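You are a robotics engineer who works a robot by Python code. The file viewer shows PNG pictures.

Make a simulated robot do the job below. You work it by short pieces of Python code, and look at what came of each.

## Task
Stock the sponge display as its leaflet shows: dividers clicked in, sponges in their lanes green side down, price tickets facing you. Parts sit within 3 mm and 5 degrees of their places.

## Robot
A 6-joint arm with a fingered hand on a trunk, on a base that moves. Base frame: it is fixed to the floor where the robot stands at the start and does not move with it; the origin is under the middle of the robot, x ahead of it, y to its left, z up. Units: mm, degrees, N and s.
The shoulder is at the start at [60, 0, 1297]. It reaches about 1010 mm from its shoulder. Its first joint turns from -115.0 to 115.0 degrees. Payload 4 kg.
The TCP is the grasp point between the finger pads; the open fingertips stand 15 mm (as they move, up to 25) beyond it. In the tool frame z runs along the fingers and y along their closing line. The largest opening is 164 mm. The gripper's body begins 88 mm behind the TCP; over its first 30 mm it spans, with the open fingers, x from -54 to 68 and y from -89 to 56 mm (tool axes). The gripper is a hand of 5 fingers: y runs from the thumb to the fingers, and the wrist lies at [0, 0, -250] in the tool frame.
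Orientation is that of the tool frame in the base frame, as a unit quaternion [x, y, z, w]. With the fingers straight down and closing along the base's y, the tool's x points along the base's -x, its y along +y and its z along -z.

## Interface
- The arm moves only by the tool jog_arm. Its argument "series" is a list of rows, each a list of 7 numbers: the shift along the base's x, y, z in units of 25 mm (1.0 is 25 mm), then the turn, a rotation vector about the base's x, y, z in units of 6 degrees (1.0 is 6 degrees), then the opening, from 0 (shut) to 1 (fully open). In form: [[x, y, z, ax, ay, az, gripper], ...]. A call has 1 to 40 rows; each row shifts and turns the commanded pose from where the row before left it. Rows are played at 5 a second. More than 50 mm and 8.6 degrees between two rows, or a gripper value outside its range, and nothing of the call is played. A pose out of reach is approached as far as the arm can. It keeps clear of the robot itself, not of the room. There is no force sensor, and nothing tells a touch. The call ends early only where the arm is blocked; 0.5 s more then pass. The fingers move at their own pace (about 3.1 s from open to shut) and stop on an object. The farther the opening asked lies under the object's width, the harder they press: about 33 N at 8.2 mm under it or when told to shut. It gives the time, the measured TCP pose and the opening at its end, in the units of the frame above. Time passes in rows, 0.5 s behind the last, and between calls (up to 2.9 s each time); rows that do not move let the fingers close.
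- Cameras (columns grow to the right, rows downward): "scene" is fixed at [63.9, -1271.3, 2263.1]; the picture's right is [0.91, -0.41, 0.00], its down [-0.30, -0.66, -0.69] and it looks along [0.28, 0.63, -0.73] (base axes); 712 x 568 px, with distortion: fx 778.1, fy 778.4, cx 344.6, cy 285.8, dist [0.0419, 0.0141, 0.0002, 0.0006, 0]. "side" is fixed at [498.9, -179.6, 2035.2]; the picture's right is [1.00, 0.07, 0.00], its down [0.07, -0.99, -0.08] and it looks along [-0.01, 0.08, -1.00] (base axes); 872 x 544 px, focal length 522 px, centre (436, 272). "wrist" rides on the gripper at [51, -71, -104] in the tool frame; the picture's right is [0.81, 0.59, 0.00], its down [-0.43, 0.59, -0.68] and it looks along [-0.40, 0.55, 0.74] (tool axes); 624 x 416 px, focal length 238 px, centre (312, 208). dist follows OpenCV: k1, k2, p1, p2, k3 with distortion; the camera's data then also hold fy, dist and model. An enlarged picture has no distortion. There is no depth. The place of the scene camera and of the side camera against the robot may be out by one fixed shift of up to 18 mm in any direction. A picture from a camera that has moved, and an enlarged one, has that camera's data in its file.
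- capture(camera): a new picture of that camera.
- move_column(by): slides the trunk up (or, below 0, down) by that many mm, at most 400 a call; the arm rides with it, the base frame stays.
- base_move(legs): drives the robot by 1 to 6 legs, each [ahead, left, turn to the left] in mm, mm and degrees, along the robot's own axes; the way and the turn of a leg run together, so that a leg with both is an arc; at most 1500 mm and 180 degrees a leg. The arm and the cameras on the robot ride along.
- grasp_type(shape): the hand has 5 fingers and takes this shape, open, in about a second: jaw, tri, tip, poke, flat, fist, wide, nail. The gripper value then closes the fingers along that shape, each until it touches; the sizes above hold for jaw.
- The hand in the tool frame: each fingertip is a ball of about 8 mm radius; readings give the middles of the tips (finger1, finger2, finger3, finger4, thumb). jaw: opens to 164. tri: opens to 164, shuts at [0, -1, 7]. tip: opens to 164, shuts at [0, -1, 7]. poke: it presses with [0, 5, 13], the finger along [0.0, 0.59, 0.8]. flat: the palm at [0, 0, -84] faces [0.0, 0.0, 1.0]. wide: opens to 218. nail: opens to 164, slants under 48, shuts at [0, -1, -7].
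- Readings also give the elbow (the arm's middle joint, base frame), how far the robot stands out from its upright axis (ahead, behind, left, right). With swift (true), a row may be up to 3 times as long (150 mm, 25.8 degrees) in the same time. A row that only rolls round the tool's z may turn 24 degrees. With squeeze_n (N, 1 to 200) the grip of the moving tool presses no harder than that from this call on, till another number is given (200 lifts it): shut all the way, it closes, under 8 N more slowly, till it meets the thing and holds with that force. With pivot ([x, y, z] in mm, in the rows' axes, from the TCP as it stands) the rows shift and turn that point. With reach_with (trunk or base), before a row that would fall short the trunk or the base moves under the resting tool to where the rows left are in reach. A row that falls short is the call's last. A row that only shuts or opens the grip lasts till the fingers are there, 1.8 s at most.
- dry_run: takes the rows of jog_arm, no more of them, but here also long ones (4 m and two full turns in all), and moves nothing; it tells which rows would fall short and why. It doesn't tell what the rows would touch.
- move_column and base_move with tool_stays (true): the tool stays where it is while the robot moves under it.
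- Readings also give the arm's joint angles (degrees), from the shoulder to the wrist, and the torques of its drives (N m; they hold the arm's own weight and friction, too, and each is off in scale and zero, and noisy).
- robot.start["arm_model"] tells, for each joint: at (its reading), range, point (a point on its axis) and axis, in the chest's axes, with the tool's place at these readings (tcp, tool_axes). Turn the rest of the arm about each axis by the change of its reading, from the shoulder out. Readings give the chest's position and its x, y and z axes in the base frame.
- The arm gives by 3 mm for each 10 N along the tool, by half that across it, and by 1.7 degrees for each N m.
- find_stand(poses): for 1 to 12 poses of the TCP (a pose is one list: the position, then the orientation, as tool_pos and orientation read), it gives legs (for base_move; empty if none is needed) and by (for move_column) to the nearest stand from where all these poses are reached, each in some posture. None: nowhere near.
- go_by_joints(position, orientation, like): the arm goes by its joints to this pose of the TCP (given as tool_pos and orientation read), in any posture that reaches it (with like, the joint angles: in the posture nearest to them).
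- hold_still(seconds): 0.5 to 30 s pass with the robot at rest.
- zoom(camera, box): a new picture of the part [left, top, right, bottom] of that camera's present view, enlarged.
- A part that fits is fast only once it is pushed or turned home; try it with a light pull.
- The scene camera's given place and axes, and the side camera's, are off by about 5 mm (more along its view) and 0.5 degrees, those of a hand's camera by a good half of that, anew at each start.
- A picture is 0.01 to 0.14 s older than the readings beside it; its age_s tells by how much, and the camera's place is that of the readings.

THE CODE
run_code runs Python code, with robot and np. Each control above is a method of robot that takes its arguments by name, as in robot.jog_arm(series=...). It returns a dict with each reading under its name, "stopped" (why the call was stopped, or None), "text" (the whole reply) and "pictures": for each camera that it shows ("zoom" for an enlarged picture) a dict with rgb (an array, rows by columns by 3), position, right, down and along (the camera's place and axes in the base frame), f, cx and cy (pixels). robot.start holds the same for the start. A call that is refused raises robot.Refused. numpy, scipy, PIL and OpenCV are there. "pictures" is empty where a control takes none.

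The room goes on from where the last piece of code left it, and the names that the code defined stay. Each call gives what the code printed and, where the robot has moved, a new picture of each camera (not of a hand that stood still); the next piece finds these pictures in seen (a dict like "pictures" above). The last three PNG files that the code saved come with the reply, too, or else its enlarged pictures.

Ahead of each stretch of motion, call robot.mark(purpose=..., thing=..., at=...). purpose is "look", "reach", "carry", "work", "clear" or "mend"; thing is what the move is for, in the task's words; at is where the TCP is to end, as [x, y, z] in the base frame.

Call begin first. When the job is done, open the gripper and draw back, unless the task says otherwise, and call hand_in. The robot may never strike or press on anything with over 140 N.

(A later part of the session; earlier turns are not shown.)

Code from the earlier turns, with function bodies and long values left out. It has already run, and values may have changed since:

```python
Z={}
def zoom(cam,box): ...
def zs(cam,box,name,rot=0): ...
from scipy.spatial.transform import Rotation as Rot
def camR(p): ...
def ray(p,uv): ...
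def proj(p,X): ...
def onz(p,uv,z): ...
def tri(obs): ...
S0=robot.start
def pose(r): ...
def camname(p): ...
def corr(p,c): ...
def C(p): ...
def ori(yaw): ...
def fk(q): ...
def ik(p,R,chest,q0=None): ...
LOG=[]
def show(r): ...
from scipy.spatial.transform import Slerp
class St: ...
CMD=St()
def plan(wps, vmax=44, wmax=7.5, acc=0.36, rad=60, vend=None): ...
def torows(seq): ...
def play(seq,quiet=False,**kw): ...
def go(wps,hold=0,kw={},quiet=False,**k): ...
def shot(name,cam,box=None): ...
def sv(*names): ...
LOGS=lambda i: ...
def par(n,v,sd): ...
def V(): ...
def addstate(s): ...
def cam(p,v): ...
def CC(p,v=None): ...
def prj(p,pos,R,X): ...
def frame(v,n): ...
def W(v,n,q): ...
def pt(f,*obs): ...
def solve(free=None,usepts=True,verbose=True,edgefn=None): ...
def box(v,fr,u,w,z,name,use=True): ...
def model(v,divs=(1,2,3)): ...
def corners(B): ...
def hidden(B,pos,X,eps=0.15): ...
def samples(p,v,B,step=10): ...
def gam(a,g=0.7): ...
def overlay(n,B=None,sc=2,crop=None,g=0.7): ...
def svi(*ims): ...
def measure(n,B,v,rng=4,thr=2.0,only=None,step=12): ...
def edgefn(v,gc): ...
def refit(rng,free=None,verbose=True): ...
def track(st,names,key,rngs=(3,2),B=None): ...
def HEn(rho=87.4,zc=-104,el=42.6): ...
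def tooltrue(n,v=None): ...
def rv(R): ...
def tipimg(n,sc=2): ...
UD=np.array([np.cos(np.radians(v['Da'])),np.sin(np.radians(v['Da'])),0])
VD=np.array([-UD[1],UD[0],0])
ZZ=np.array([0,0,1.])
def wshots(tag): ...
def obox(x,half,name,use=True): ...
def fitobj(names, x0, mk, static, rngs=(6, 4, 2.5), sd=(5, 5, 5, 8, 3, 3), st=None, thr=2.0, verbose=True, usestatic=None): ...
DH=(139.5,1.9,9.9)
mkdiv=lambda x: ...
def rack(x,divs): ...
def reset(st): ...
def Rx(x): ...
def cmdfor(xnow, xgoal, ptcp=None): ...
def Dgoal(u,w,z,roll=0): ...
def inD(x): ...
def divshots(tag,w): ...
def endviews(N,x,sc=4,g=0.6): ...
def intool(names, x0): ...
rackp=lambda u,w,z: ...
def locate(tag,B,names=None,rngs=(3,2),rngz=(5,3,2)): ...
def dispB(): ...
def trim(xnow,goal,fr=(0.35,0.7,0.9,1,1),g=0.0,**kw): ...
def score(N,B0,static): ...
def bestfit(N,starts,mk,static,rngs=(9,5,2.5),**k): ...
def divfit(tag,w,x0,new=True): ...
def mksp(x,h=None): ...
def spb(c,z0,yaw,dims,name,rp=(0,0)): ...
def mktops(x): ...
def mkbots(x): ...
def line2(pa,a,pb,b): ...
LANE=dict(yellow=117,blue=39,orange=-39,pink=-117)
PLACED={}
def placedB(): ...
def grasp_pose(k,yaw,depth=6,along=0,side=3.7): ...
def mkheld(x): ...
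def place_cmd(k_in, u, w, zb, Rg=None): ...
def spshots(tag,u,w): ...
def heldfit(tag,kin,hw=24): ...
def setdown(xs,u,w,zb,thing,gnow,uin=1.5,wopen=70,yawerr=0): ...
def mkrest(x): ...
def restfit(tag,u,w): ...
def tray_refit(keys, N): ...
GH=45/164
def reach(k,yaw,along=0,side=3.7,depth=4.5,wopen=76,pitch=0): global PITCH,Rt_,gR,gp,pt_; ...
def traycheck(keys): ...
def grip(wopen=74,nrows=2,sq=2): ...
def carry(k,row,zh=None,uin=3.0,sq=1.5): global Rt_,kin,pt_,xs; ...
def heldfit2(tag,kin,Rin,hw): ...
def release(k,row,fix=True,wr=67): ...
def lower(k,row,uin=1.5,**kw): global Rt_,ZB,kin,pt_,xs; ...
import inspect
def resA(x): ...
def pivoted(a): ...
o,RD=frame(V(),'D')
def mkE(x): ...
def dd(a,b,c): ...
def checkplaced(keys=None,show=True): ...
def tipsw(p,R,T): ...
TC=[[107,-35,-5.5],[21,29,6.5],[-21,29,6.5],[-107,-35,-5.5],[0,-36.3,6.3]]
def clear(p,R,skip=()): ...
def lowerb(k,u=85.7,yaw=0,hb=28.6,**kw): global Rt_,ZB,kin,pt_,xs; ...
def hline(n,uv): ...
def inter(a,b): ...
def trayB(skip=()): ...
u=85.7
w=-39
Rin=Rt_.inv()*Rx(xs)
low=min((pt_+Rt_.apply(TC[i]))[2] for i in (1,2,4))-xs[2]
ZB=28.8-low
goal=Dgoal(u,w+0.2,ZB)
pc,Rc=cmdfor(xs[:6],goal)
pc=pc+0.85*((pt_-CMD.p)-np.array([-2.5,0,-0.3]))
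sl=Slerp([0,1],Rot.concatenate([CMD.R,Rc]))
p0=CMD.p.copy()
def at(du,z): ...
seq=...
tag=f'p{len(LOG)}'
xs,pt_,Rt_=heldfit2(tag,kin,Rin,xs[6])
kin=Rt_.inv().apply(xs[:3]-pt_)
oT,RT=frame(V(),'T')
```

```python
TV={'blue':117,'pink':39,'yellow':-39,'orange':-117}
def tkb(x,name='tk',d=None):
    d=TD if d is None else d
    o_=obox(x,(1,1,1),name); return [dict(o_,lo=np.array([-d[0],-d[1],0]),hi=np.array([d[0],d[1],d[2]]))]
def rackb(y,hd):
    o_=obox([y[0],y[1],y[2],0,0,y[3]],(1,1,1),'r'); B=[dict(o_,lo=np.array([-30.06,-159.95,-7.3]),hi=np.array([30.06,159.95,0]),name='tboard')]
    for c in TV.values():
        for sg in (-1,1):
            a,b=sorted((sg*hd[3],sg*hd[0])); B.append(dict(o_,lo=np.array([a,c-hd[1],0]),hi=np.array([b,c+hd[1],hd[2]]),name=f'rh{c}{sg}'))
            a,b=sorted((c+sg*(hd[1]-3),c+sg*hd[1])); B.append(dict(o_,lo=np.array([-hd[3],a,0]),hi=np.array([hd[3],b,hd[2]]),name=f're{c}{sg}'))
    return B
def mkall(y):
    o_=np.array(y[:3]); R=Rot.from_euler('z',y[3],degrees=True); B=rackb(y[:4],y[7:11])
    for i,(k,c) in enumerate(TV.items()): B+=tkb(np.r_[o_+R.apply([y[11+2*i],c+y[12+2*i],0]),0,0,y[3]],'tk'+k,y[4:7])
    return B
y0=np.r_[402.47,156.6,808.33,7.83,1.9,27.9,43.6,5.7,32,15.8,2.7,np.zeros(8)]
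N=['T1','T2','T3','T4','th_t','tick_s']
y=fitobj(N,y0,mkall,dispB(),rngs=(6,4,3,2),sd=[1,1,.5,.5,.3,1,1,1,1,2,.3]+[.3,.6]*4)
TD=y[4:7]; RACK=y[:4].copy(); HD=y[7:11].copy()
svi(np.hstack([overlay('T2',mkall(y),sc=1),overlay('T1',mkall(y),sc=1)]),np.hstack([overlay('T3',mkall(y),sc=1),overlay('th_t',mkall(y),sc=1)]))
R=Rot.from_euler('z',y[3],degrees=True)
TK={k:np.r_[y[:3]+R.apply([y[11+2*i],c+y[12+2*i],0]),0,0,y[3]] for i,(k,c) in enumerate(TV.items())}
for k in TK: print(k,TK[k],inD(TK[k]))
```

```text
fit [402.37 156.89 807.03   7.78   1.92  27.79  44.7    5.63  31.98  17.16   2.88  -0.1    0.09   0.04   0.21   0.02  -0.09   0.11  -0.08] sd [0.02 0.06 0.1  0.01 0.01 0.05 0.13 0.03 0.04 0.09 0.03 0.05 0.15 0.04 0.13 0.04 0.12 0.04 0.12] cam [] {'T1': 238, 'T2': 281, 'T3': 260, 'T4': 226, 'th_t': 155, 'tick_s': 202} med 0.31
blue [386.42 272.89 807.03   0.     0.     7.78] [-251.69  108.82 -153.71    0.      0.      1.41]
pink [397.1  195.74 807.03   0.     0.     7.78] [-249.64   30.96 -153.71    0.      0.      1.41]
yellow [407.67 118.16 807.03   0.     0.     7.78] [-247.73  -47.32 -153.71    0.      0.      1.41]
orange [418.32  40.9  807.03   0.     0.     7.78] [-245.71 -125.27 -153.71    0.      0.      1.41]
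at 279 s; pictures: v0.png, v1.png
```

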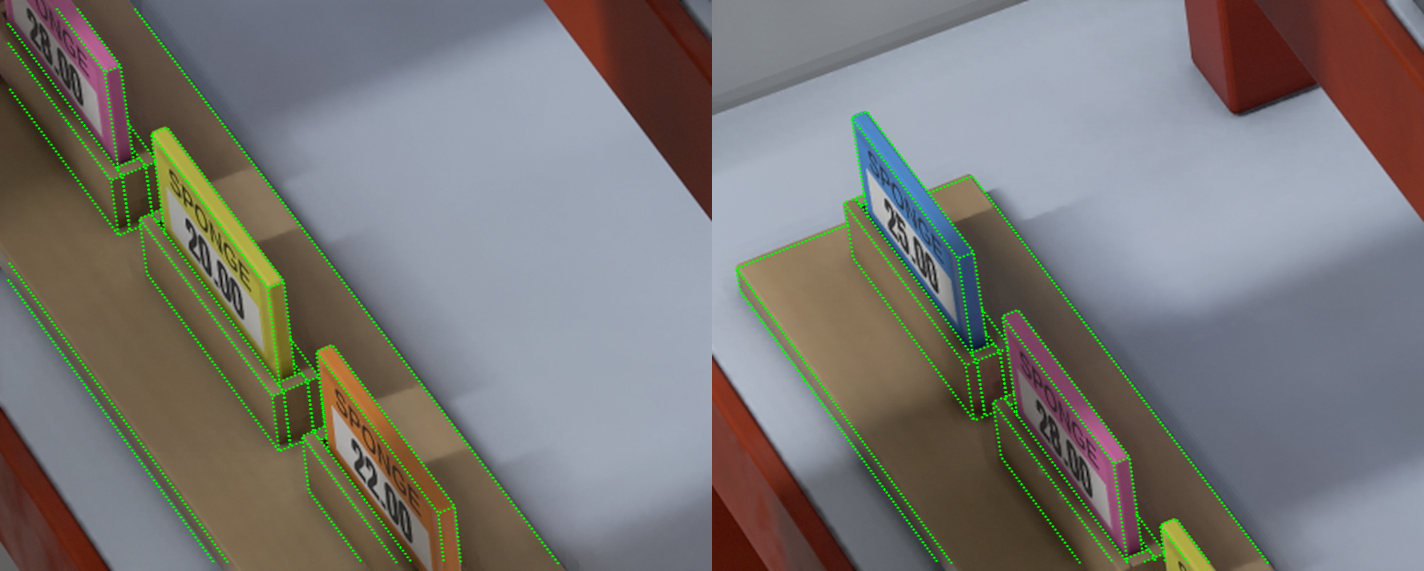

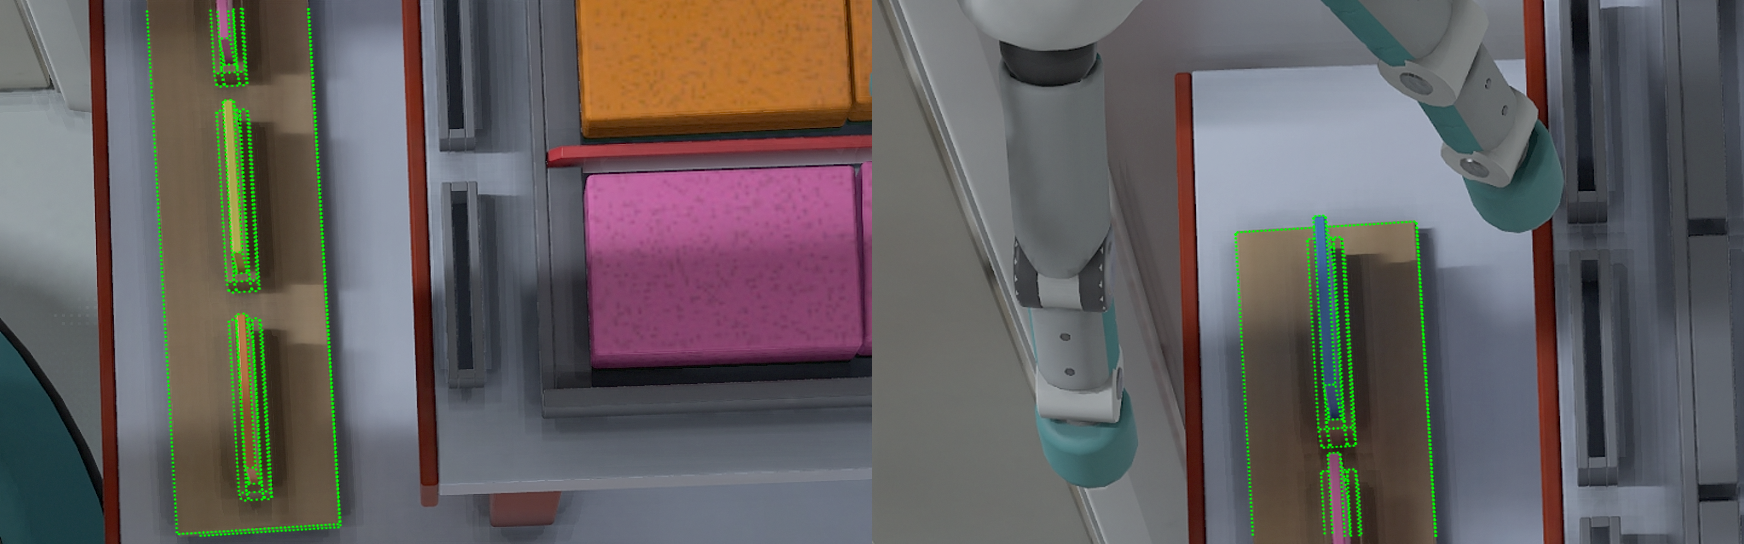

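```python
import types
fn=[k for k,v in globals().items() if isinstance(v,types.FunctionType) and v.__module__ in (None,'__main__',ori.__module__)]
print(fn)
for i,r in enumerate(LOG[:34]):
    p,R=pose(r); print(i,r['clock'],p.round(0),rv(R).round(1),r['opening'],[r['fingertips'][j] for j in (1,2,4,0)] if 'fingertips' in r else '')
```

```text
['save', 'zoom', 'zs', 'camR', 'ray', 'proj', 'onz', 'tri', 'pose', 'camname', 'corr', 'C', 'ori', 'fk', 'ik', 'show', 'plan', 'torows', 'play', 'go', 'shot', 'sv', 'LOGS', 'par', 'V', 'cam', 'addstate', 'CC', 'prj', 'frame', 'W', 'pt', 'solve', 'box', 'model', 'corners', 'hidden', 'samples', 'gam', 'overlay', 'svi', 'measure', 'edgefn', 'refit', 'track', 'HEn', 'tooltrue', 'rv', 'tipimg', 'wshots', 'obox', 'fitobj', 'mkdiv', 'rack', 'dispB', 'reset', 'Rx', 'cmdfor', 'Dgoal', 'inD', 'divshots', 'endviews', 'intool', 'divfit', 'rackp', 'locate', 'trim', 'score', 'bestfit', 'mksp', 'spb', 'mktops', 'mkbots', 'line2', 'trayB', 'placedB', 'grasp_pose', 'mkheld', 'place_cmd', 'spshots', 'heldfit', 'setdown', 'mkrest', 'restfit', 'tray_refit', 'reach', 'grip', 'carry', 'lower', 'release', 'checkplaced', 'traycheck', 'heldfit2', 'resA', 'pivoted', 'mkE', 'dd', 'tipsw', 'clear', 'lowerb', 'hline', 'inter', 'at', 'tkb', 'rackb', 'mkall']
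0 0.9 [ 374.  185. 1234.] [-0.1  0.1  0. ] 163.9 [[53.6, 73.0, 6.9], [-53.4, 73.0, 6.9], [0.2, -89.9, 7.9], [111.8, -35.7, -10.0]]
1 2.2 [ 397.  164. 1234.] [-0.1  0.1  0. ] 163.9 [[53.6, 73.0, 6.9], [-53.4, 73.0, 6.9], [0.2, -89.9, 7.9], [112.5, -36.5, -11.4]]
2 3.9 [ 397.  164. 1145.] [-0.1  0.   0. ] 163.9 [[53.6, 73.0, 6.9], [-53.4, 73.0, 6.9], [0.2, -89.9, 7.9], [112.5, -36.5, -11.4]]
3 6.4 [ 489.  -22. 1085.] [-0.2  0.   6. ] 38.4 [[14.1, 20.2, 5.7], [-14.4, 20.0, 5.7], [0.4, -28.0, 6.1], [112.5, -36.5, -11.4]]
4 8.7 [ 543. -135.  866.] [0.  0.2 6.5] 34.0 [[15.5, 20.3, 6.6], [-15.1, 19.9, 7.3], [-0.1, -25.3, 7.7], [108.0, -36.2, -6.0]]
5 11.8 [ 546. -136.  830.] [0.3 0.  6.5] 2.0 [[5.1, 7.2, 9.1], [-5.2, 6.6, 6.9], [0.0, -6.2, 3.9], [98.9, -32.0, -1.3]]
6 12.7 [ 546. -136.  830.] [0.3 0.  6.5] 1.0 [[5.3, 8.6, 7.9], [-6.2, 8.1, 7.5], [0.0, -6.5, 5.3], [88.7, -29.6, 5.9]]
7 14.5 [ 547. -137.  871.] [0.3 0.  6.5] 1.1 [[6.6, 9.2, 8.7], [-6.4, 9.9, 8.3], [0.3, -6.2, 5.3], [88.7, -29.6, 5.9]]
8 18.7 [642. 271. 997.] [7.7 0.8 6.3] 0.1 [[6.6, 9.2, 8.7], [-6.4, 9.9, 8.3], [0.3, -6.2, 5.3], [88.7, -29.6, 5.9]]
9 19.4 [641. 268. 995.] [8.5 0.6 5.7] 0.1 [[6.6, 9.2, 8.7], [-6.4, 9.9, 8.3], [0.3, -6.2, 5.3], [88.7, -29.6, 5.9]]
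10 20.7 [642. 271. 991.] [8.5 0.5 5.9] 0.1 [[6.6, 9.2, 8.7], [-6.4, 9.9, 8.3], [0.3, -6.2, 5.3], [88.7, -29.6, 5.9]]
11 21.6 [643. 270. 992.] [8.4 0.6 6.4] 0.1 [[6.6, 9.2, 8.7], [-6.4, 9.9, 8.3], [0.3, -6.2, 5.3], [88.7, -29.6, 5.9]]
12 23.2 [642. 268. 986.] [8.4 0.6 6.4] 0.1 [[5.6, 9.6, 8.9], [-5.9, 9.9, 9.1], [-0.5, -4.5, 5.2], [88.7, -29.6, 5.9]]
13 24.4 [643. 269. 984.] [8.5 0.7 6.4] 0.8 [[5.3, 8.8, 8.6], [-6.1, 9.5, 8.2], [0.3, -6.1, 5.1], [88.7, -29.6, 5.9]]
14 25.8 [641. 268. 982.] [8.4 0.7 6.4] 0.8 [[5.3, 8.8, 8.6], [-6.1, 9.5, 8.2], [0.3, -6.1, 5.1], [88.7, -29.6, 5.9]]
15 27.2 [641. 269. 979.] [8.5 0.6 6.4] 1.1 [[5.2, 7.4, 7.4], [-6.2, 7.7, 8.0], [0.3, -6.1, 5.1], [88.6, -28.7, 5.2]]
16 28.4 [641. 270. 980.] [8.4 0.7 6.4] 0.3 [[6.3, 8.3, 7.5], [-6.2, 9.0, 7.8], [0.3, -6.1, 5.1], [88.6, -28.7, 5.2]]
17 30.4 [641. 268. 995.] [8.4 0.6 6.4] 28.8 [[12.7, 17.6, 6.1], [-12.4, 17.9, 6.1], [0.3, -21.1, 5.7], [112.3, -36.2, -11.7]]
18 34.0 [ 538. -100.  871.] [8.4 0.6 6.4] 29.1 [[12.7, 17.6, 6.1], [-12.4, 17.9, 6.1], [0.3, -21.1, 5.7], [112.3, -36.2, -11.7]]
19 37.1 [520. -97. 830.] [8.4 0.6 6.4] 2.2 [[6.7, 6.9, 7.0], [-6.2, 7.8, 6.7], [0.0, -7.8, 4.9], [99.8, -31.6, -0.9]]
20 41.5 [ 630.  192. 1000.] [ 4.7 -0.5  6.3] 2.9 [[5.7, 7.3, 6.8], [-6.2, 7.8, 6.7], [0.0, -7.8, 4.9], [89.0, -29.1, 4.5]]
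21 42.6 [630. 192. 992.] [ 3.1 -0.1  6.1] 2.9 [[5.7, 7.6, 6.6], [-6.2, 7.8, 6.7], [0.0, -7.8, 4.9], [89.0, -29.1, 4.5]]
22 43.5 [628. 192. 992.] [ 3.1 -0.1  6.1] 2.0 [[6.4, 6.6, 6.4], [-6.3, 6.7, 6.7], [0.3, -7.8, 6.2], [89.0, -29.1, 4.5]]
23 44.3 [629. 191. 991.] [ 2.9 -0.2  5.2] 2.0 [[6.3, 7.0, 7.4], [-6.3, 6.7, 6.7], [0.3, -7.8, 6.2], [89.0, -29.1, 4.5]]
24 45.2 [627. 192. 989.] [2.9 0.1 5.7] 2.0 [[6.3, 7.0, 7.4], [-6.3, 6.7, 6.7], [0.3, -7.8, 6.2], [89.0, -29.1, 4.5]]
25 46.7 [628. 192. 981.] [ 1.  -0.2  5.7] 1.9 [[6.3, 7.0, 7.4], [-6.3, 6.7, 6.7], [0.3, -7.8, 6.2], [89.0, -29.1, 4.5]]
26 48.0 [629. 192. 978.] [ 1.1 -0.3  5.6] 2.0 [[6.3, 7.0, 7.4], [-5.2, 6.5, 5.5], [0.3, -7.8, 6.2], [89.0, -29.1, 4.5]]
27 49.1 [628. 191. 979.] [ 0.9 -0.1  5.7] 1.9 [[6.3, 7.0, 7.4], [-5.9, 7.1, 5.8], [0.3, -7.8, 6.2], [89.0, -29.1, 4.5]]
28 50.4 [630. 193. 996.] [ 0.9 -0.3  5.6] 26.7 [[12.9, 16.5, 6.3], [-11.4, 16.3, 6.8], [-0.4, -21.0, 6.0], [103.4, -33.8, -2.6]]
29 53.9 [514. -66. 872.] [9.4 0.7 6.4] 26.7 [[12.6, 17.0, 6.8], [-12.4, 16.8, 6.3], [-0.4, -21.0, 6.0], [113.4, -36.4, -10.8]]
30 56.6 [518. -53. 830.] [9.4 0.7 6.4] 0.0 [[4.6, 7.0, 9.3], [-6.9, 6.9, 6.2], [-0.4, -7.9, 7.5], [103.8, -33.9, -2.8]]
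31 60.5 [ 635.  114. 1004.] [5.  0.7 6.3] 0.0 [[6.1, 5.8, 9.8], [-6.2, 6.5, 6.9], [-0.4, -7.9, 7.5], [94.6, -31.9, 3.2]]
32 61.5 [640. 115. 997.] [3.3 2.6 4.7] 0.0 [[6.1, 5.8, 9.8], [-6.2, 6.5, 6.9], [-0.4, -7.9, 7.5], [94.6, -31.9, 3.2]]
33 62.8 [640. 115. 993.] [3.3 2.4 4.6] 0.0 [[6.0, 6.2, 8.3], [-6.2, 6.5, 6.9], [-0.4, -7.9, 7.5], [94.6, -31.9, 3.2]]
at 279 s; pictures: none, as the robot has not moved
```

```python
shot('dr1','side',[250,0,450,125]); shot('dr2','scene',[60,0,260,160]); shot('dr3','scene',[130,300,260,404])
svi(gam(Z['dr1']['rgb'],0.7),gam(Z['dr2']['rgb'],0.7),gam(Z['dr3']['rgb'],0.6))
```

```text
at 279 s; pictures: v0.png, v1.png, v2.png
```

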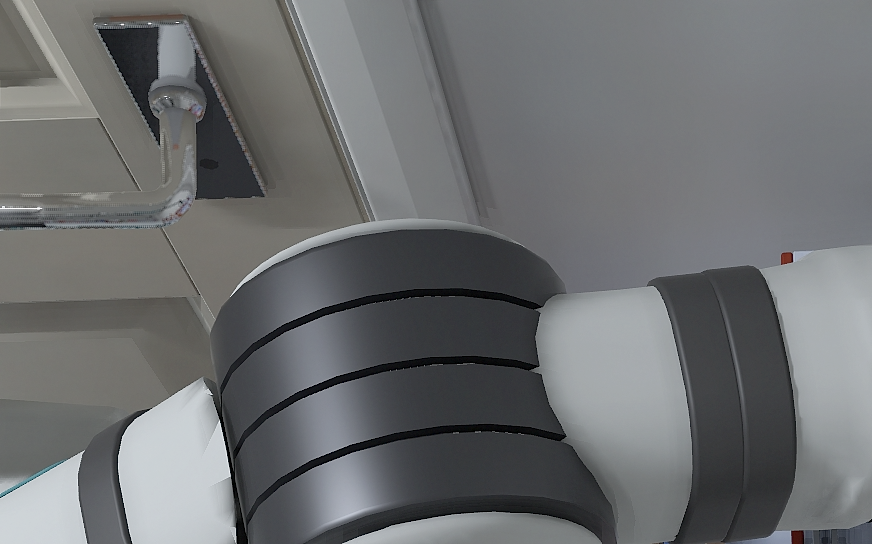

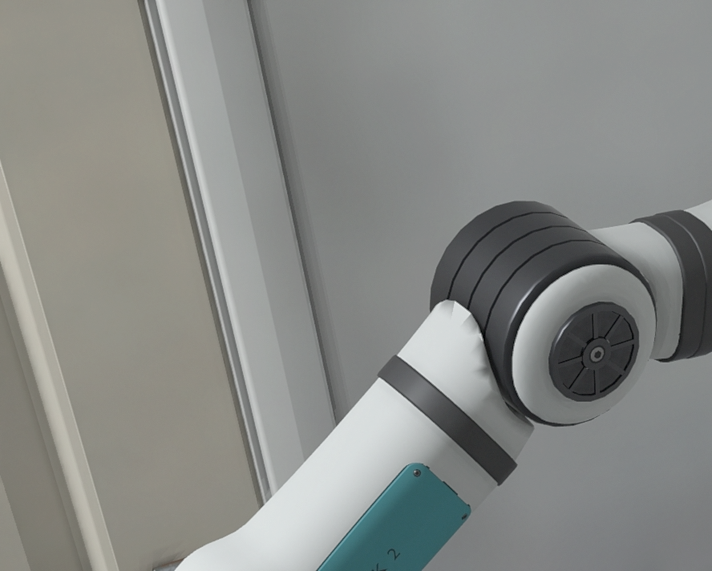

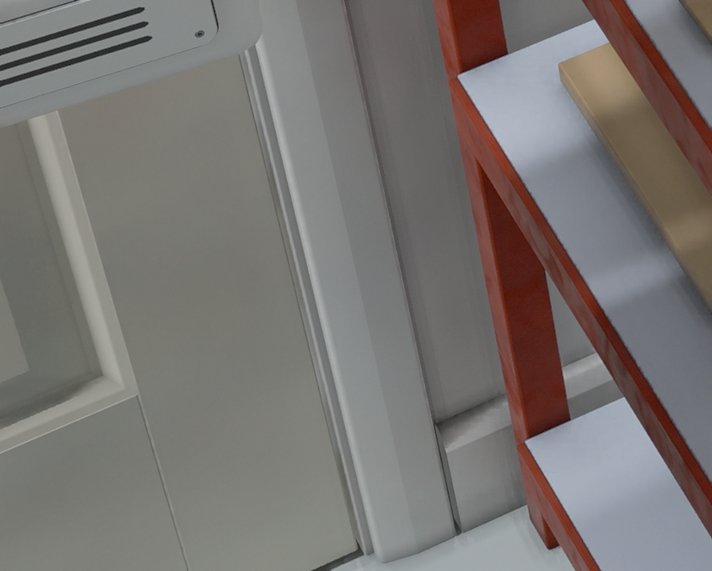

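```python
for nm,a,b in (('frame outer edge',(447,115),(292,215)),('frame ridge',(380,115),(250,235)),('frame inner',(328,110),(212,240))):
    X=inter(hline('dr1',a),hline('dr2',b)); print(nm,X,((np.r_[X,0]-o)@RD)[:2])
for nm,uv in (('frame foot outer',(461,535)),('frame foot inner',(382,563)),('skirting foot',(525,505))):
    X=onz(CC('dr3'),uv,0); print(nm,X,((X-o)@RD)[:2])
X=onz(CC('th_t'),(320,72),801); X2=onz(CC('th_t'),(650,60),801); print('cart left edge',((X-o)@RD),((X2-o)@RD))
```

```text
frame outer edge [287.34 379.3 ] [-338.37  225.56]
frame ridge [257.87 373.17] [-368.33  222.74]
frame inner [233.93 373.26] [-392.12  225.48]
frame foot outer [288.13 374.54   0.  ] [-338.11  220.74]
frame foot inner [235.61 374.17   0.  ] [-390.34  226.2 ]
skirting foot [332.88 380.34   0.  ] [-292.99  221.54]
cart left edge [-295.96  209.28 -159.74] [-185.44  209.24 -159.74]
at 279 s; pictures: none, as the robot has not moved
```

```python
TD=np.array([1.92,27.8,43.7]); 
for k in TK: TK[k][2]=808.0
RACK[2]=808.0; HD[2]=16.2
def tkori(yaw,lean=4): return Rot.from_euler('z',yaw,degrees=True)*Rot.from_euler('y',-lean,degrees=True)*ori(-90)
def tkgrasp(x,dv=0,lean=4,depth=11):
    R=tkori(x[5],lean); tip=x[:3]+Rot.from_euler('z',x[5],degrees=True).apply([0,dv,43.7-depth]); return tip-R.apply([0,-0.3,7]),R
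def tksB(skip=()): return [b for k,x in TK.items() if k not in skip for b in tkb(x,'tk'+k)]
def rackB(): return rackb(RACK,HD)
def dispB2(): return [b for b in dispB() if b['name']!='tboard']
def holder(k,z=0): return Dgoal(V()['tu'],LANE[k],z)
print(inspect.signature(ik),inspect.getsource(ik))
for k in ('orange','yellow','blue','pink'):
    p,R=tkgrasp(TK[k]); q,R2=tkgrasp(holder(k))
    d=robot.dry_run(series=torows([(CMD.p+ZZ*50,CMD.R,.15),(np.r_[p[:2],1045],R,.15),(p,R,.15),(np.r_[p[:2],1030],R,0),(q+ZZ*25,R2,0),(q,R2,0)])); print(k,p,q,d['text'][:200])
```

```text
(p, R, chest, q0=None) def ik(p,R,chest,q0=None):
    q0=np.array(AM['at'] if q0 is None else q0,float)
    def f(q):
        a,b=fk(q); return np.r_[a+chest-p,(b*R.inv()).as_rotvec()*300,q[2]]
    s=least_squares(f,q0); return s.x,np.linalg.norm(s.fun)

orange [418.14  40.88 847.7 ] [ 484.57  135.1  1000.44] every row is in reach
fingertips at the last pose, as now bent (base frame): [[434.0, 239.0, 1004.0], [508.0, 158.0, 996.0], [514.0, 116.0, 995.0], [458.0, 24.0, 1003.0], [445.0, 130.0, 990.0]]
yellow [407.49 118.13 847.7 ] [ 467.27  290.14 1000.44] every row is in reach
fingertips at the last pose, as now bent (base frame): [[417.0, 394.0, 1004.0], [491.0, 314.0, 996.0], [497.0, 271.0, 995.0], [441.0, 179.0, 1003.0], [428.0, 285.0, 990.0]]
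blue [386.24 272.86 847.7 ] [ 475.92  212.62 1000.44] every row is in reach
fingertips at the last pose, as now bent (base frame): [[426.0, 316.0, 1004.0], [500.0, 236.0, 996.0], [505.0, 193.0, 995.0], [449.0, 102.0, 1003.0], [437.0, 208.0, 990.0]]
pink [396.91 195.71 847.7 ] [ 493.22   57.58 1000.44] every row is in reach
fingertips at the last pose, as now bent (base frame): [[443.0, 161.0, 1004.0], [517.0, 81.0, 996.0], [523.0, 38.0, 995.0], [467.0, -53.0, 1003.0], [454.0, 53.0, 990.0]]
at 279 s; pictures: scene, wrist, side
```

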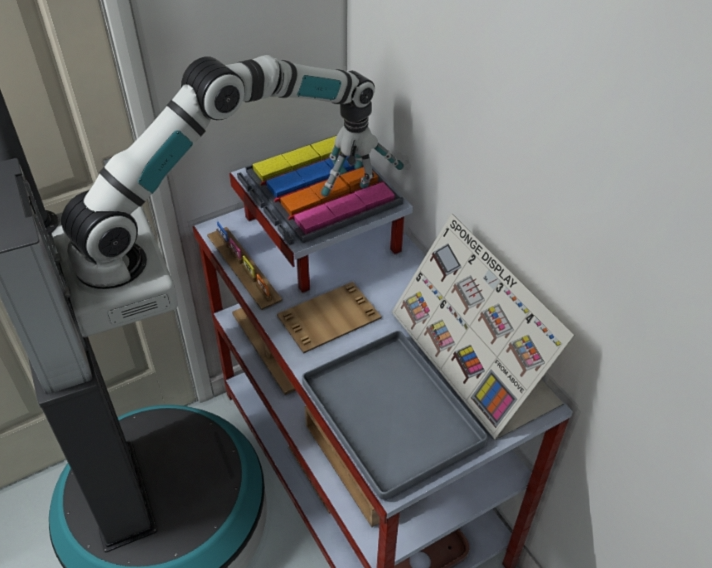

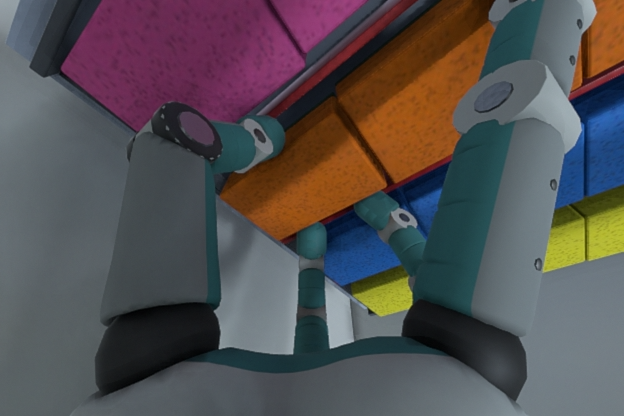

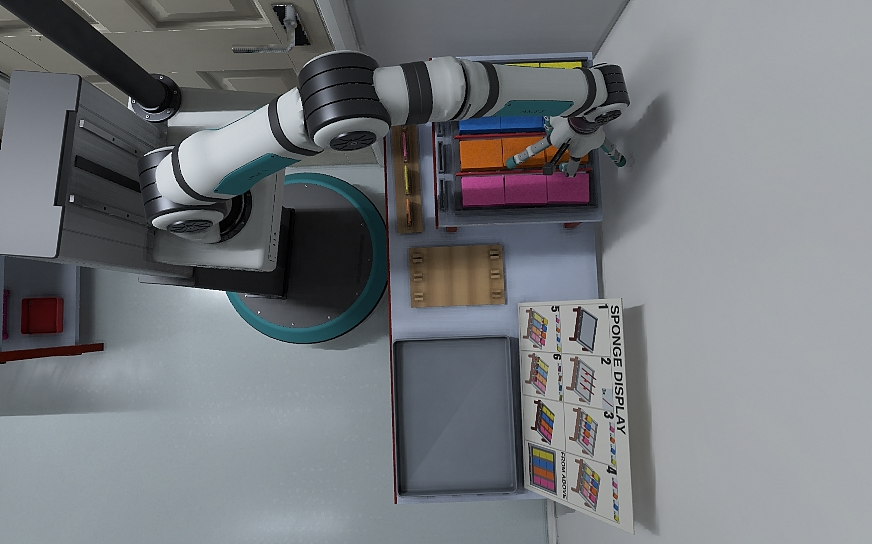

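```python
WT=24
def tkshots(tag,X):
    st=len(LOG)-1; addstate(st)
    shot(tag,'wrist'); shot(tag+'a','wrist',[205,75,415,215]); shot(tag+'b','wrist',[170,170,410,330]); shot(tag+'c','wrist',[290,0,500,140])
    for cn,hw,hh in (('scene',30,24),('side',40,25)):
        c=proj(CC(dict(S0['pictures'][cn],cam=cn,st=-1)),X)[0]
        shot(f'{tag}_{cn}',cn,[float(c[0]-hw),float(c[1]-hh),float(c[0]+hw),float(c[1]+hh)])
    return st
def tkview(tag,B):
    svi(np.vstack([np.hstack([overlay(tag+k,B,sc=1) for k in 'ab']),np.hstack([overlay(tag+'_scene',B,sc=1)[80:496,44:668],overlay(tag+'_side',B,sc=1)[64:480,124:748]])]))
k='orange'; gp,gR=tkgrasp(TK[k]); hov=gp+ZZ*24+[1.0,0,0]
p1=CMD.p+ZZ*0.8-VD*0.5-UD*0.3
robot.mark(purpose='clear',thing='orange sponge',at=[float(x) for x in p1+ZZ*24])
r=play([(p1,CMD.R,66/164),(p1+ZZ*3,CMD.R,66/164),(p1+ZZ*11,CMD.R,66/164),(p1+ZZ*24,CMD.R,66/164)],quiet=True); PLACED['F2']=Dgoal(85.6,-39,1.4)
robot.mark(purpose='reach',thing='orange price ticket',at=[float(x) for x in gp])
p0=CMD.p.copy(); top=np.r_[(hov-UD*8)[:2],1048]
wps=[(np.r_[(p0+(top-p0)*0.1)[:2],1045],None,WT),(top,gR,WT),(hov-UD*4+ZZ*50,gR,WT),(hov,gR,WT)]
seq=plan(wps,rad=[25,55,25],vmax=40,wmax=8,acc=0.38,vend=0.2)
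ch=np.array(LOG[-1]['chest position']); q=np.array(LOG[-1]['joint angles'])
for s_ in seq[::2]+[seq[-1]]:
    q,e=ik(s_[0],s_[1],ch,q); print(((s_[0]-o)@RD).round(0),q.round(0),round(e,2))
r=play(seq,quiet=True)
tag=f't{len(LOG)}'; tkshots(tag,TK[k][:3]+ZZ*35); B=rackB()+tksB()+dispB2()+placedB()
pt_,Rt_=locate(tag,B,rngs=(5,3,2)); print(r['fingertips'],r['joint angles']); tkview(tag,B)
```

```text
meas-cmd [-3.81 -0.55 -0.58] [0.17 0.01 0.22] rows 4 open 65.7
[ 72. -38.  69.] [-16.  47.   0.  69.  -1.  63. -78.] 0.0
[ 21. -52.  85.] [-16.  37.  -0.  84.  -1.  59. -70.] 0.0
[-35. -67.  85.] [-15.  28.  -0.  98.  -0.  53. -55.] 0.0
[-91. -82.  86.] [-14.  20.   0. 110.  -0.  48. -40.] 0.0
[-146.  -97.   86.] [-13.  12.   0. 122.  -0.  44. -25.] 0.0
[-202. -112.   87.] [-12.   3.  -0. 132.  -0.  41. -11.] 0.0
[-243. -123.   68.] [-11.  -1.   0. 140.  -0.  37.   3.] 0.0
[-250. -125.  -10.] [-10.  11.  -0. 143.  -1.  22.   3.] 0.0
[-247. -125.  -65.] [-10.  22.  -0. 141.  -1.  13.   3.] 0.0
[-245. -125.  -89.] [-10.  27.   0. 140.  -1.   9.   4.] 0.0
[-245. -125.  -89.] [-10.  27.   0. 140.  -1.   9.   4.] 0.0
  meas-cmd [-3.24 -0.88 -1.3 ] [-0.11 -0.07  0.01] rows 19 open 24.6
cam corr [ 0.79 -0.82 -0.38 -0.02 -0.14  0.02] n 743 med 0.59 true-cmd [-3.65 -2.53  0.41] [-0.06 -0.11 -0.03]
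[[112.0, -36.7, -9.9], [12.4, 15.9, 7.3], [-12.2, 16.1, 6.3], [-113.2, -36.0, -11.5], [0.1, -20.3, 6.1]] [-10.2, 26.4, 0.0, 140.5, -2.0, 9.1, 4.4]
at 285 s; pictures: scene, wrist, side, v0.png
```

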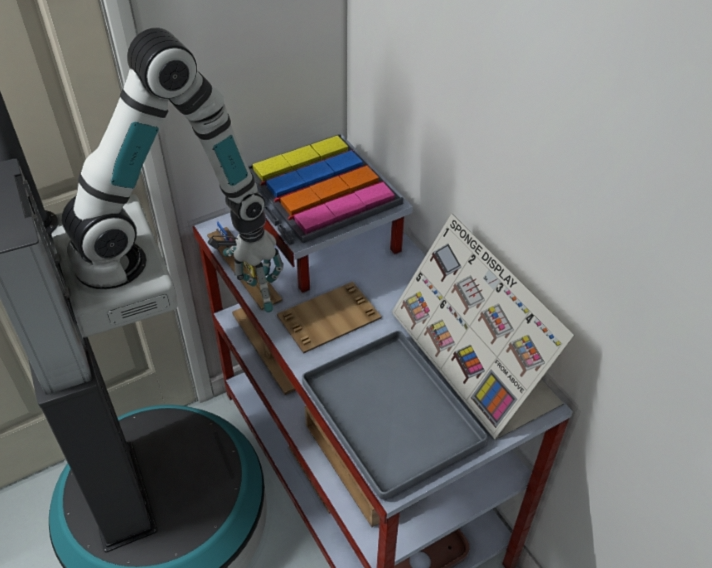

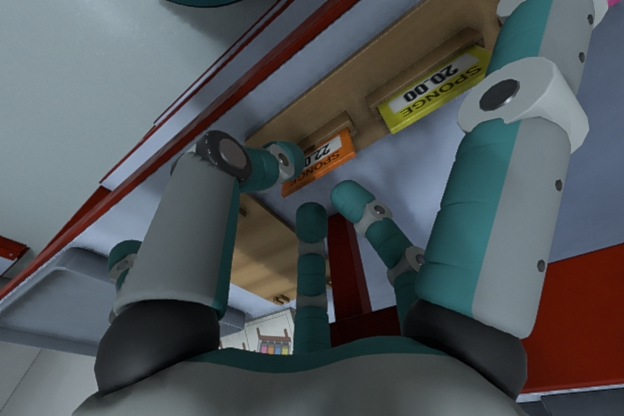

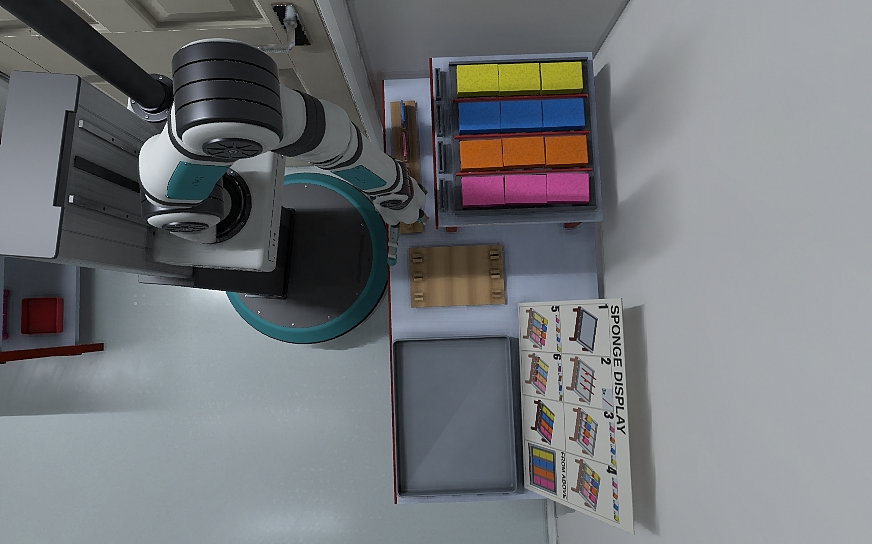

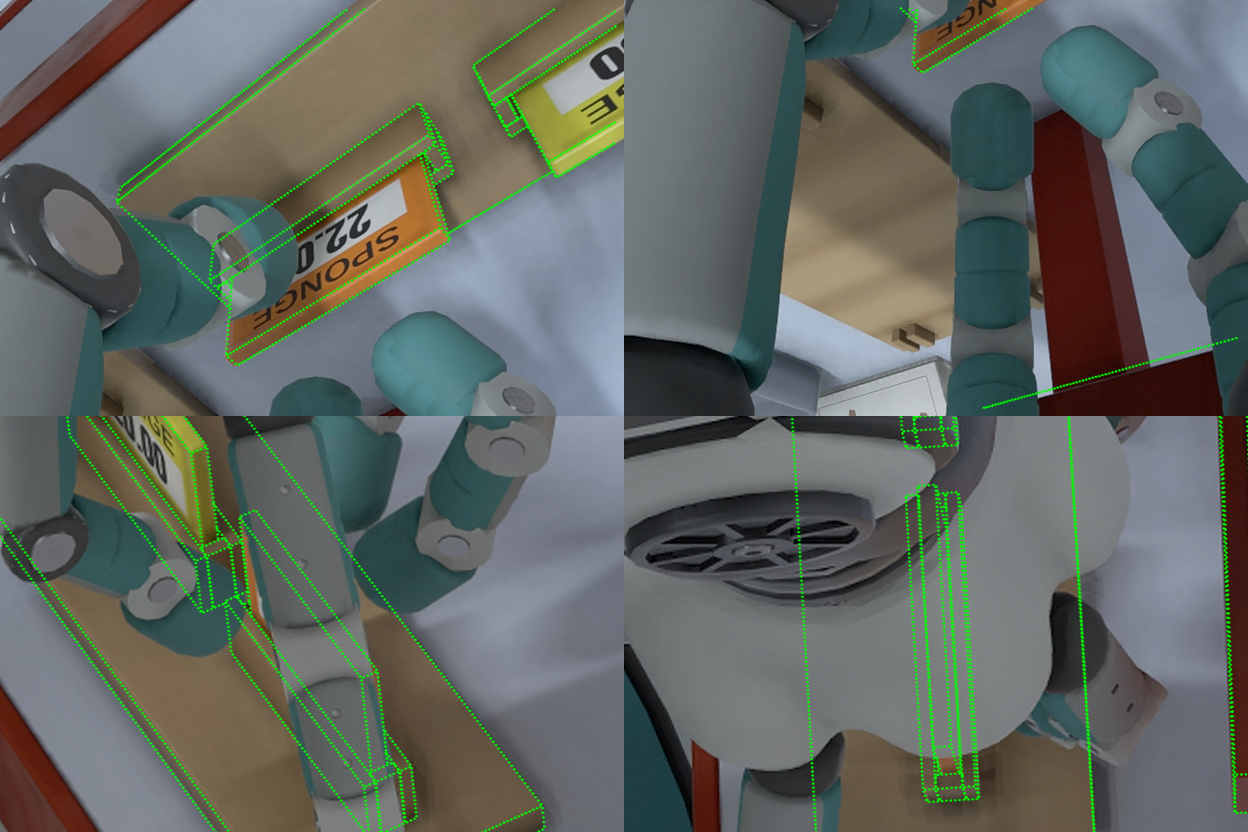

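```python
N=checkplaced()
def tkgrip(mean=(-2.3,-1.2,0.5),wt=0.35,n=3):
    off=wt*(pt_-CMD.p)+(1-wt)*np.array(mean); p0=CMD.p.copy(); pg=gp-off
    seq=[(p0+(pg-p0)*[a,a,b],gR,g) for a,b,g in ((.7,.3,WT/164),(1,.65,WT/164),(1,.9,20/164),(1,1,18/164))]+[(pg,gR,0.0)]*n
    r=play(seq,quiet=True,squeeze_n=8); print(r['fingertips']); return r
r=tkgrip()
tag=f't{len(LOG)}'; tkshots(tag,TK[k][:3]+ZZ*35); S=rackB()+tksB((k,))+dispB2()
pt_,Rt_=locate(tag,S+[dict(b,use=False) for b in tkb(TK[k])],names=[tag+'a',tag+'c'],rngs=(4,2.5))
xs=fitobj([tag+'a',tag+'b',tag+'c'],TK[k],tkb,S,rngs=(6,4,2.5),sd=(.5,.5,.3,1,3,1)); print(xs-TK[k],'in tool',Rt_.inv().apply(xs[:3]-pt_))
tkview(tag,tkb(xs)+S)
```

```text
A pink in D [ -86.73 -116.7    -0.08] score 168
B yellow in D [-86.51 118.24   0.07] score 170
C blue in D [-86.85  38.5   -0.2 ] score 215
E orange in D [-86.53 -40.77   0.54] score 156
D yellow in D [ -1.76 117.01   0.04] score 237
F blue in D [-2.01 38.56 -0.42] score 336
A2 orange in D [ -0.91 -38.33   0.64] score 248
B2 pink in D [  -0.56 -116.8    -1.77] score 212
D2 pink in D [  84.93 -116.5    -2.47] score 196
C2 yellow in D [ 85.33 116.44   0.13] score 188
E2 blue in D [84.78 38.67  0.43] score 224
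F2 orange in D [ 86.02 -39.41   0.55] score 229
  meas-cmd [-5.01 -0.34  0.77] [-0.11 -0.07  0.01] rows 7 open 1.9
[[95.9, -31.4, 1.6], [5.8, 7.1, 7.3], [-5.5, 7.9, 6.8], [-97.4, -32.7, 1.7], [0.3, -8.8, 6.3]]
cam corr [-0.45  0.06  0.38 -0.04  0.01  0.18] n 358 med 0.18 true-cmd [-5.36 -2.86  1.09] [-0.24 -0.05  0.04]
fit [418.41  40.82 808.04   0.41   0.98   9.46] sd [0.5  0.2  0.3  0.35 0.69 0.35] cam [] {'t114a': 18, 't114b': 16, 't114c': 0} med 0.22
[ 0.08 -0.09  0.04  0.41  0.98  1.68] in tool [ 0.86  0.26 40.4 ]
at 288 s; pictures: scene, wrist, side, v0.png
```

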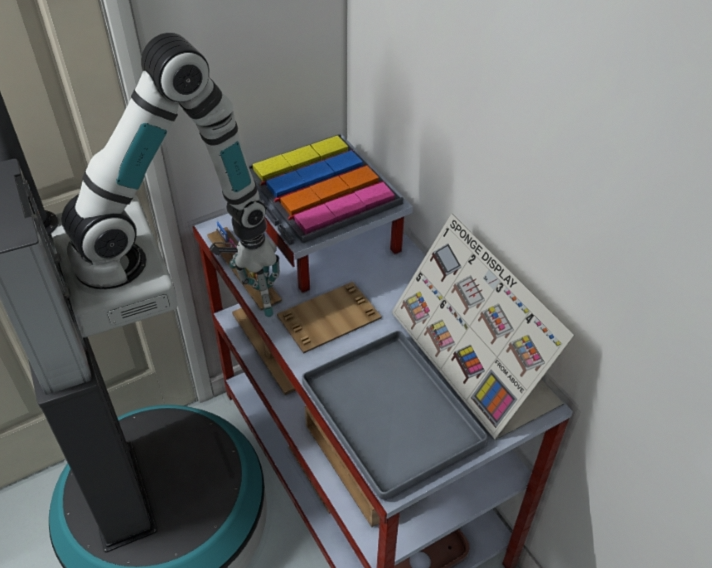

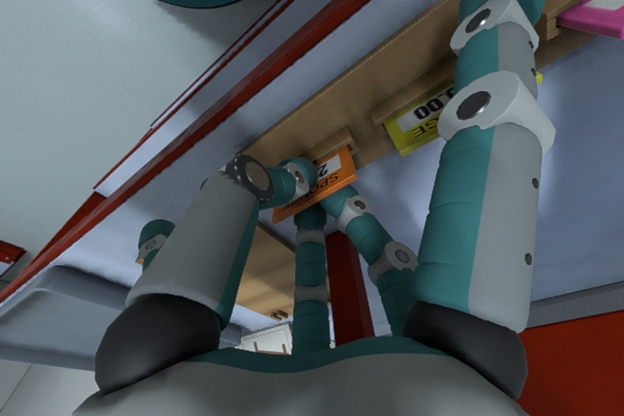

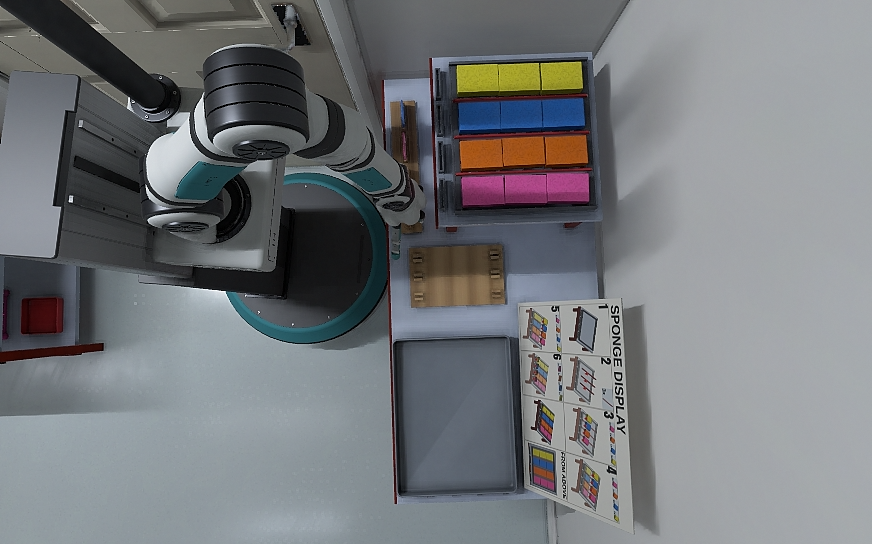

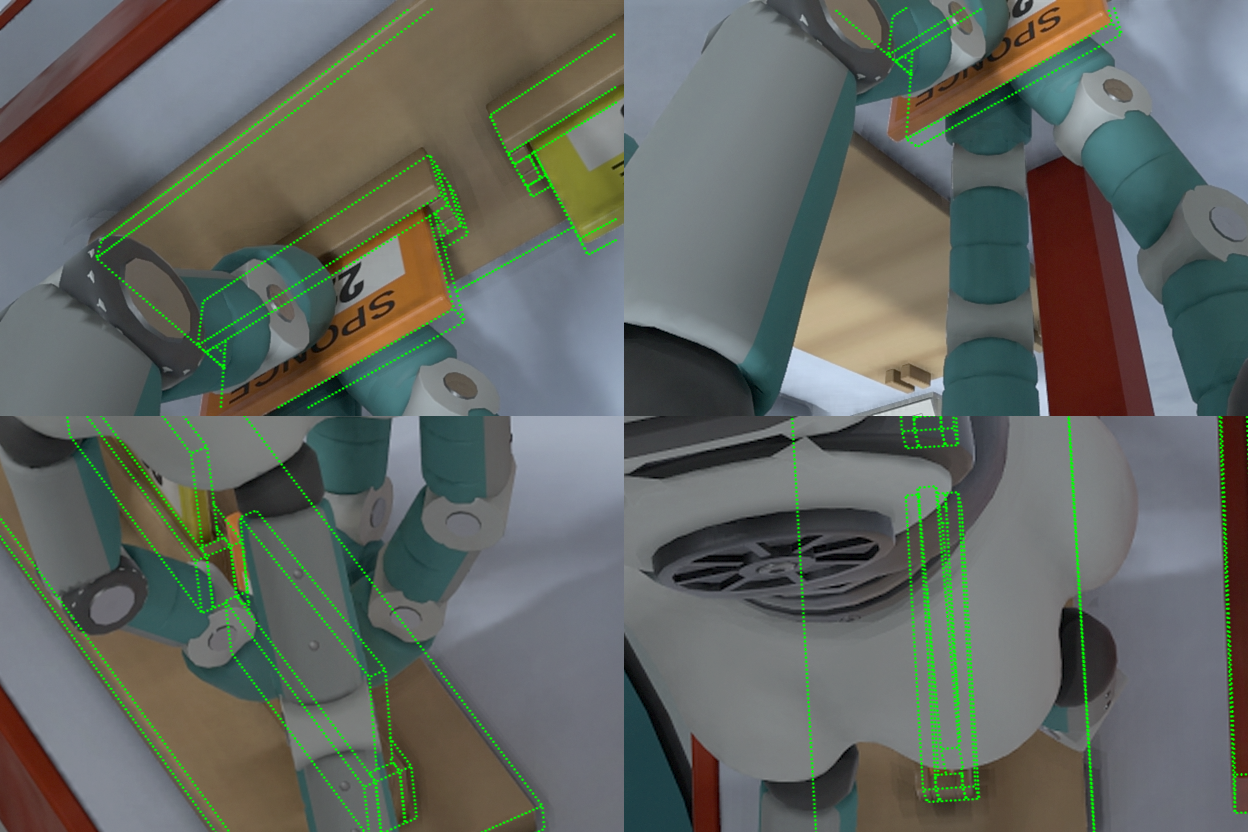

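```python
def mkrack(y,skip=()):
    R=Rot.from_euler('z',y[2],degrees=True); o_=np.r_[y[:2],808.0]; B=rackb([y[0],y[1],808.0,y[2]],HD)
    for kk in TK:
        if kk not in skip: B+=tkb(np.r_[o_+R.apply([0,TV[kk],0]),0,0,y[2]],'tk'+kk)
    return B
def rackfit(tag,skip=(),wrist=True):
    N=[]
    for cn,bx in (('scene',[205,212,275,268]),('scene',[235,255,305,311]),('side',[345,92,473,172]),('side',[345,165,473,245])):
        n=f'{tag}_r{len(N)}'; shot(n,cn,bx); N.append(n)
    y0=RACK[[0,1,3]]
    y=bestfit(N,[y0+d for d in ([0,0,0],[-1,0,-.4],[-1,0,0],[1,0,0],[1,0,.4],[0,1,0],[0,-1,0])],lambda y:mkrack(y,skip),dispB2(),rngs=(8,5,3),sd=(2,2,1))
    print('rack moved',y-y0); RACK[[0,1,3]]=y; R=Rot.from_euler('z',y[2],degrees=True)
    for kk in TK: TK[kk]=np.r_[np.r_[y[:2],808.0]+R.apply([0,TV[kk],0]),0,0,y[2]]
    return N
N=rackfit(tag,(k,)); reset(Z[tag]['st'])
S=rackB()+tksB((k,))+dispB2()
pt_,Rt_=locate(tag,S+[dict(b,use=False) for b in tkb(TK[k])],names=[tag+'a',tag+'c'],rngs=(4,2.5))
shot(tag+'d','wrist',[240,125,390,225])
xs=bestfit([tag+'a',tag+'b',tag+'d',tag+'_scene'],[TK[k]+[0,0,0,0,a,0] for a in (0,-2,-4,2)],tkb,S,rngs=(9,6,4),sd=(.7,.7,.3,1,3,1)); print(xs-TK[k],'in tool',Rt_.inv().apply(xs[:3]-pt_))
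B=tkb(xs)+S; svi(np.hstack([overlay(tag+'d',B,sc=1),overlay(tag+'a',B,sc=1)]),np.hstack([overlay(N[2],B,sc=1),overlay(N[3],B,sc=1)]))
```

```text
scores [431, 430, 430, 429, 429, 429, 257]
fit [401.57 156.88   7.6 ] sd [0.02 0.05 0.01] cam [] {'t114_r0': 208, 't114_r1': 143, 't114_r2': 279, 't114_r3': 100} med 0.31
rack moved [-0.8  -0.01 -0.18]
cam corr [ 0.6   0.34 -0.29  0.04 -0.27  0.12] n 683 med 0.58 true-cmd [-3.88 -2.52  0.77] [ 0.02 -0.22 -0.01]
scores [86, 77, 55, 36]
fit [416.56  41.27 808.77  -0.56  -0.87   8.27] sd [0.34 0.11 0.15 0.17 0.5  0.14] cam [] {'t114a': 31, 't114b': 32, 't114d': 64, 't114_scene': 7} med 0.24
[-0.49  0.37  0.77 -0.56 -0.87  0.67] in tool [ 1.4  -3.13 39.11]
at 288 s; pictures: v0.png, v1.png
```

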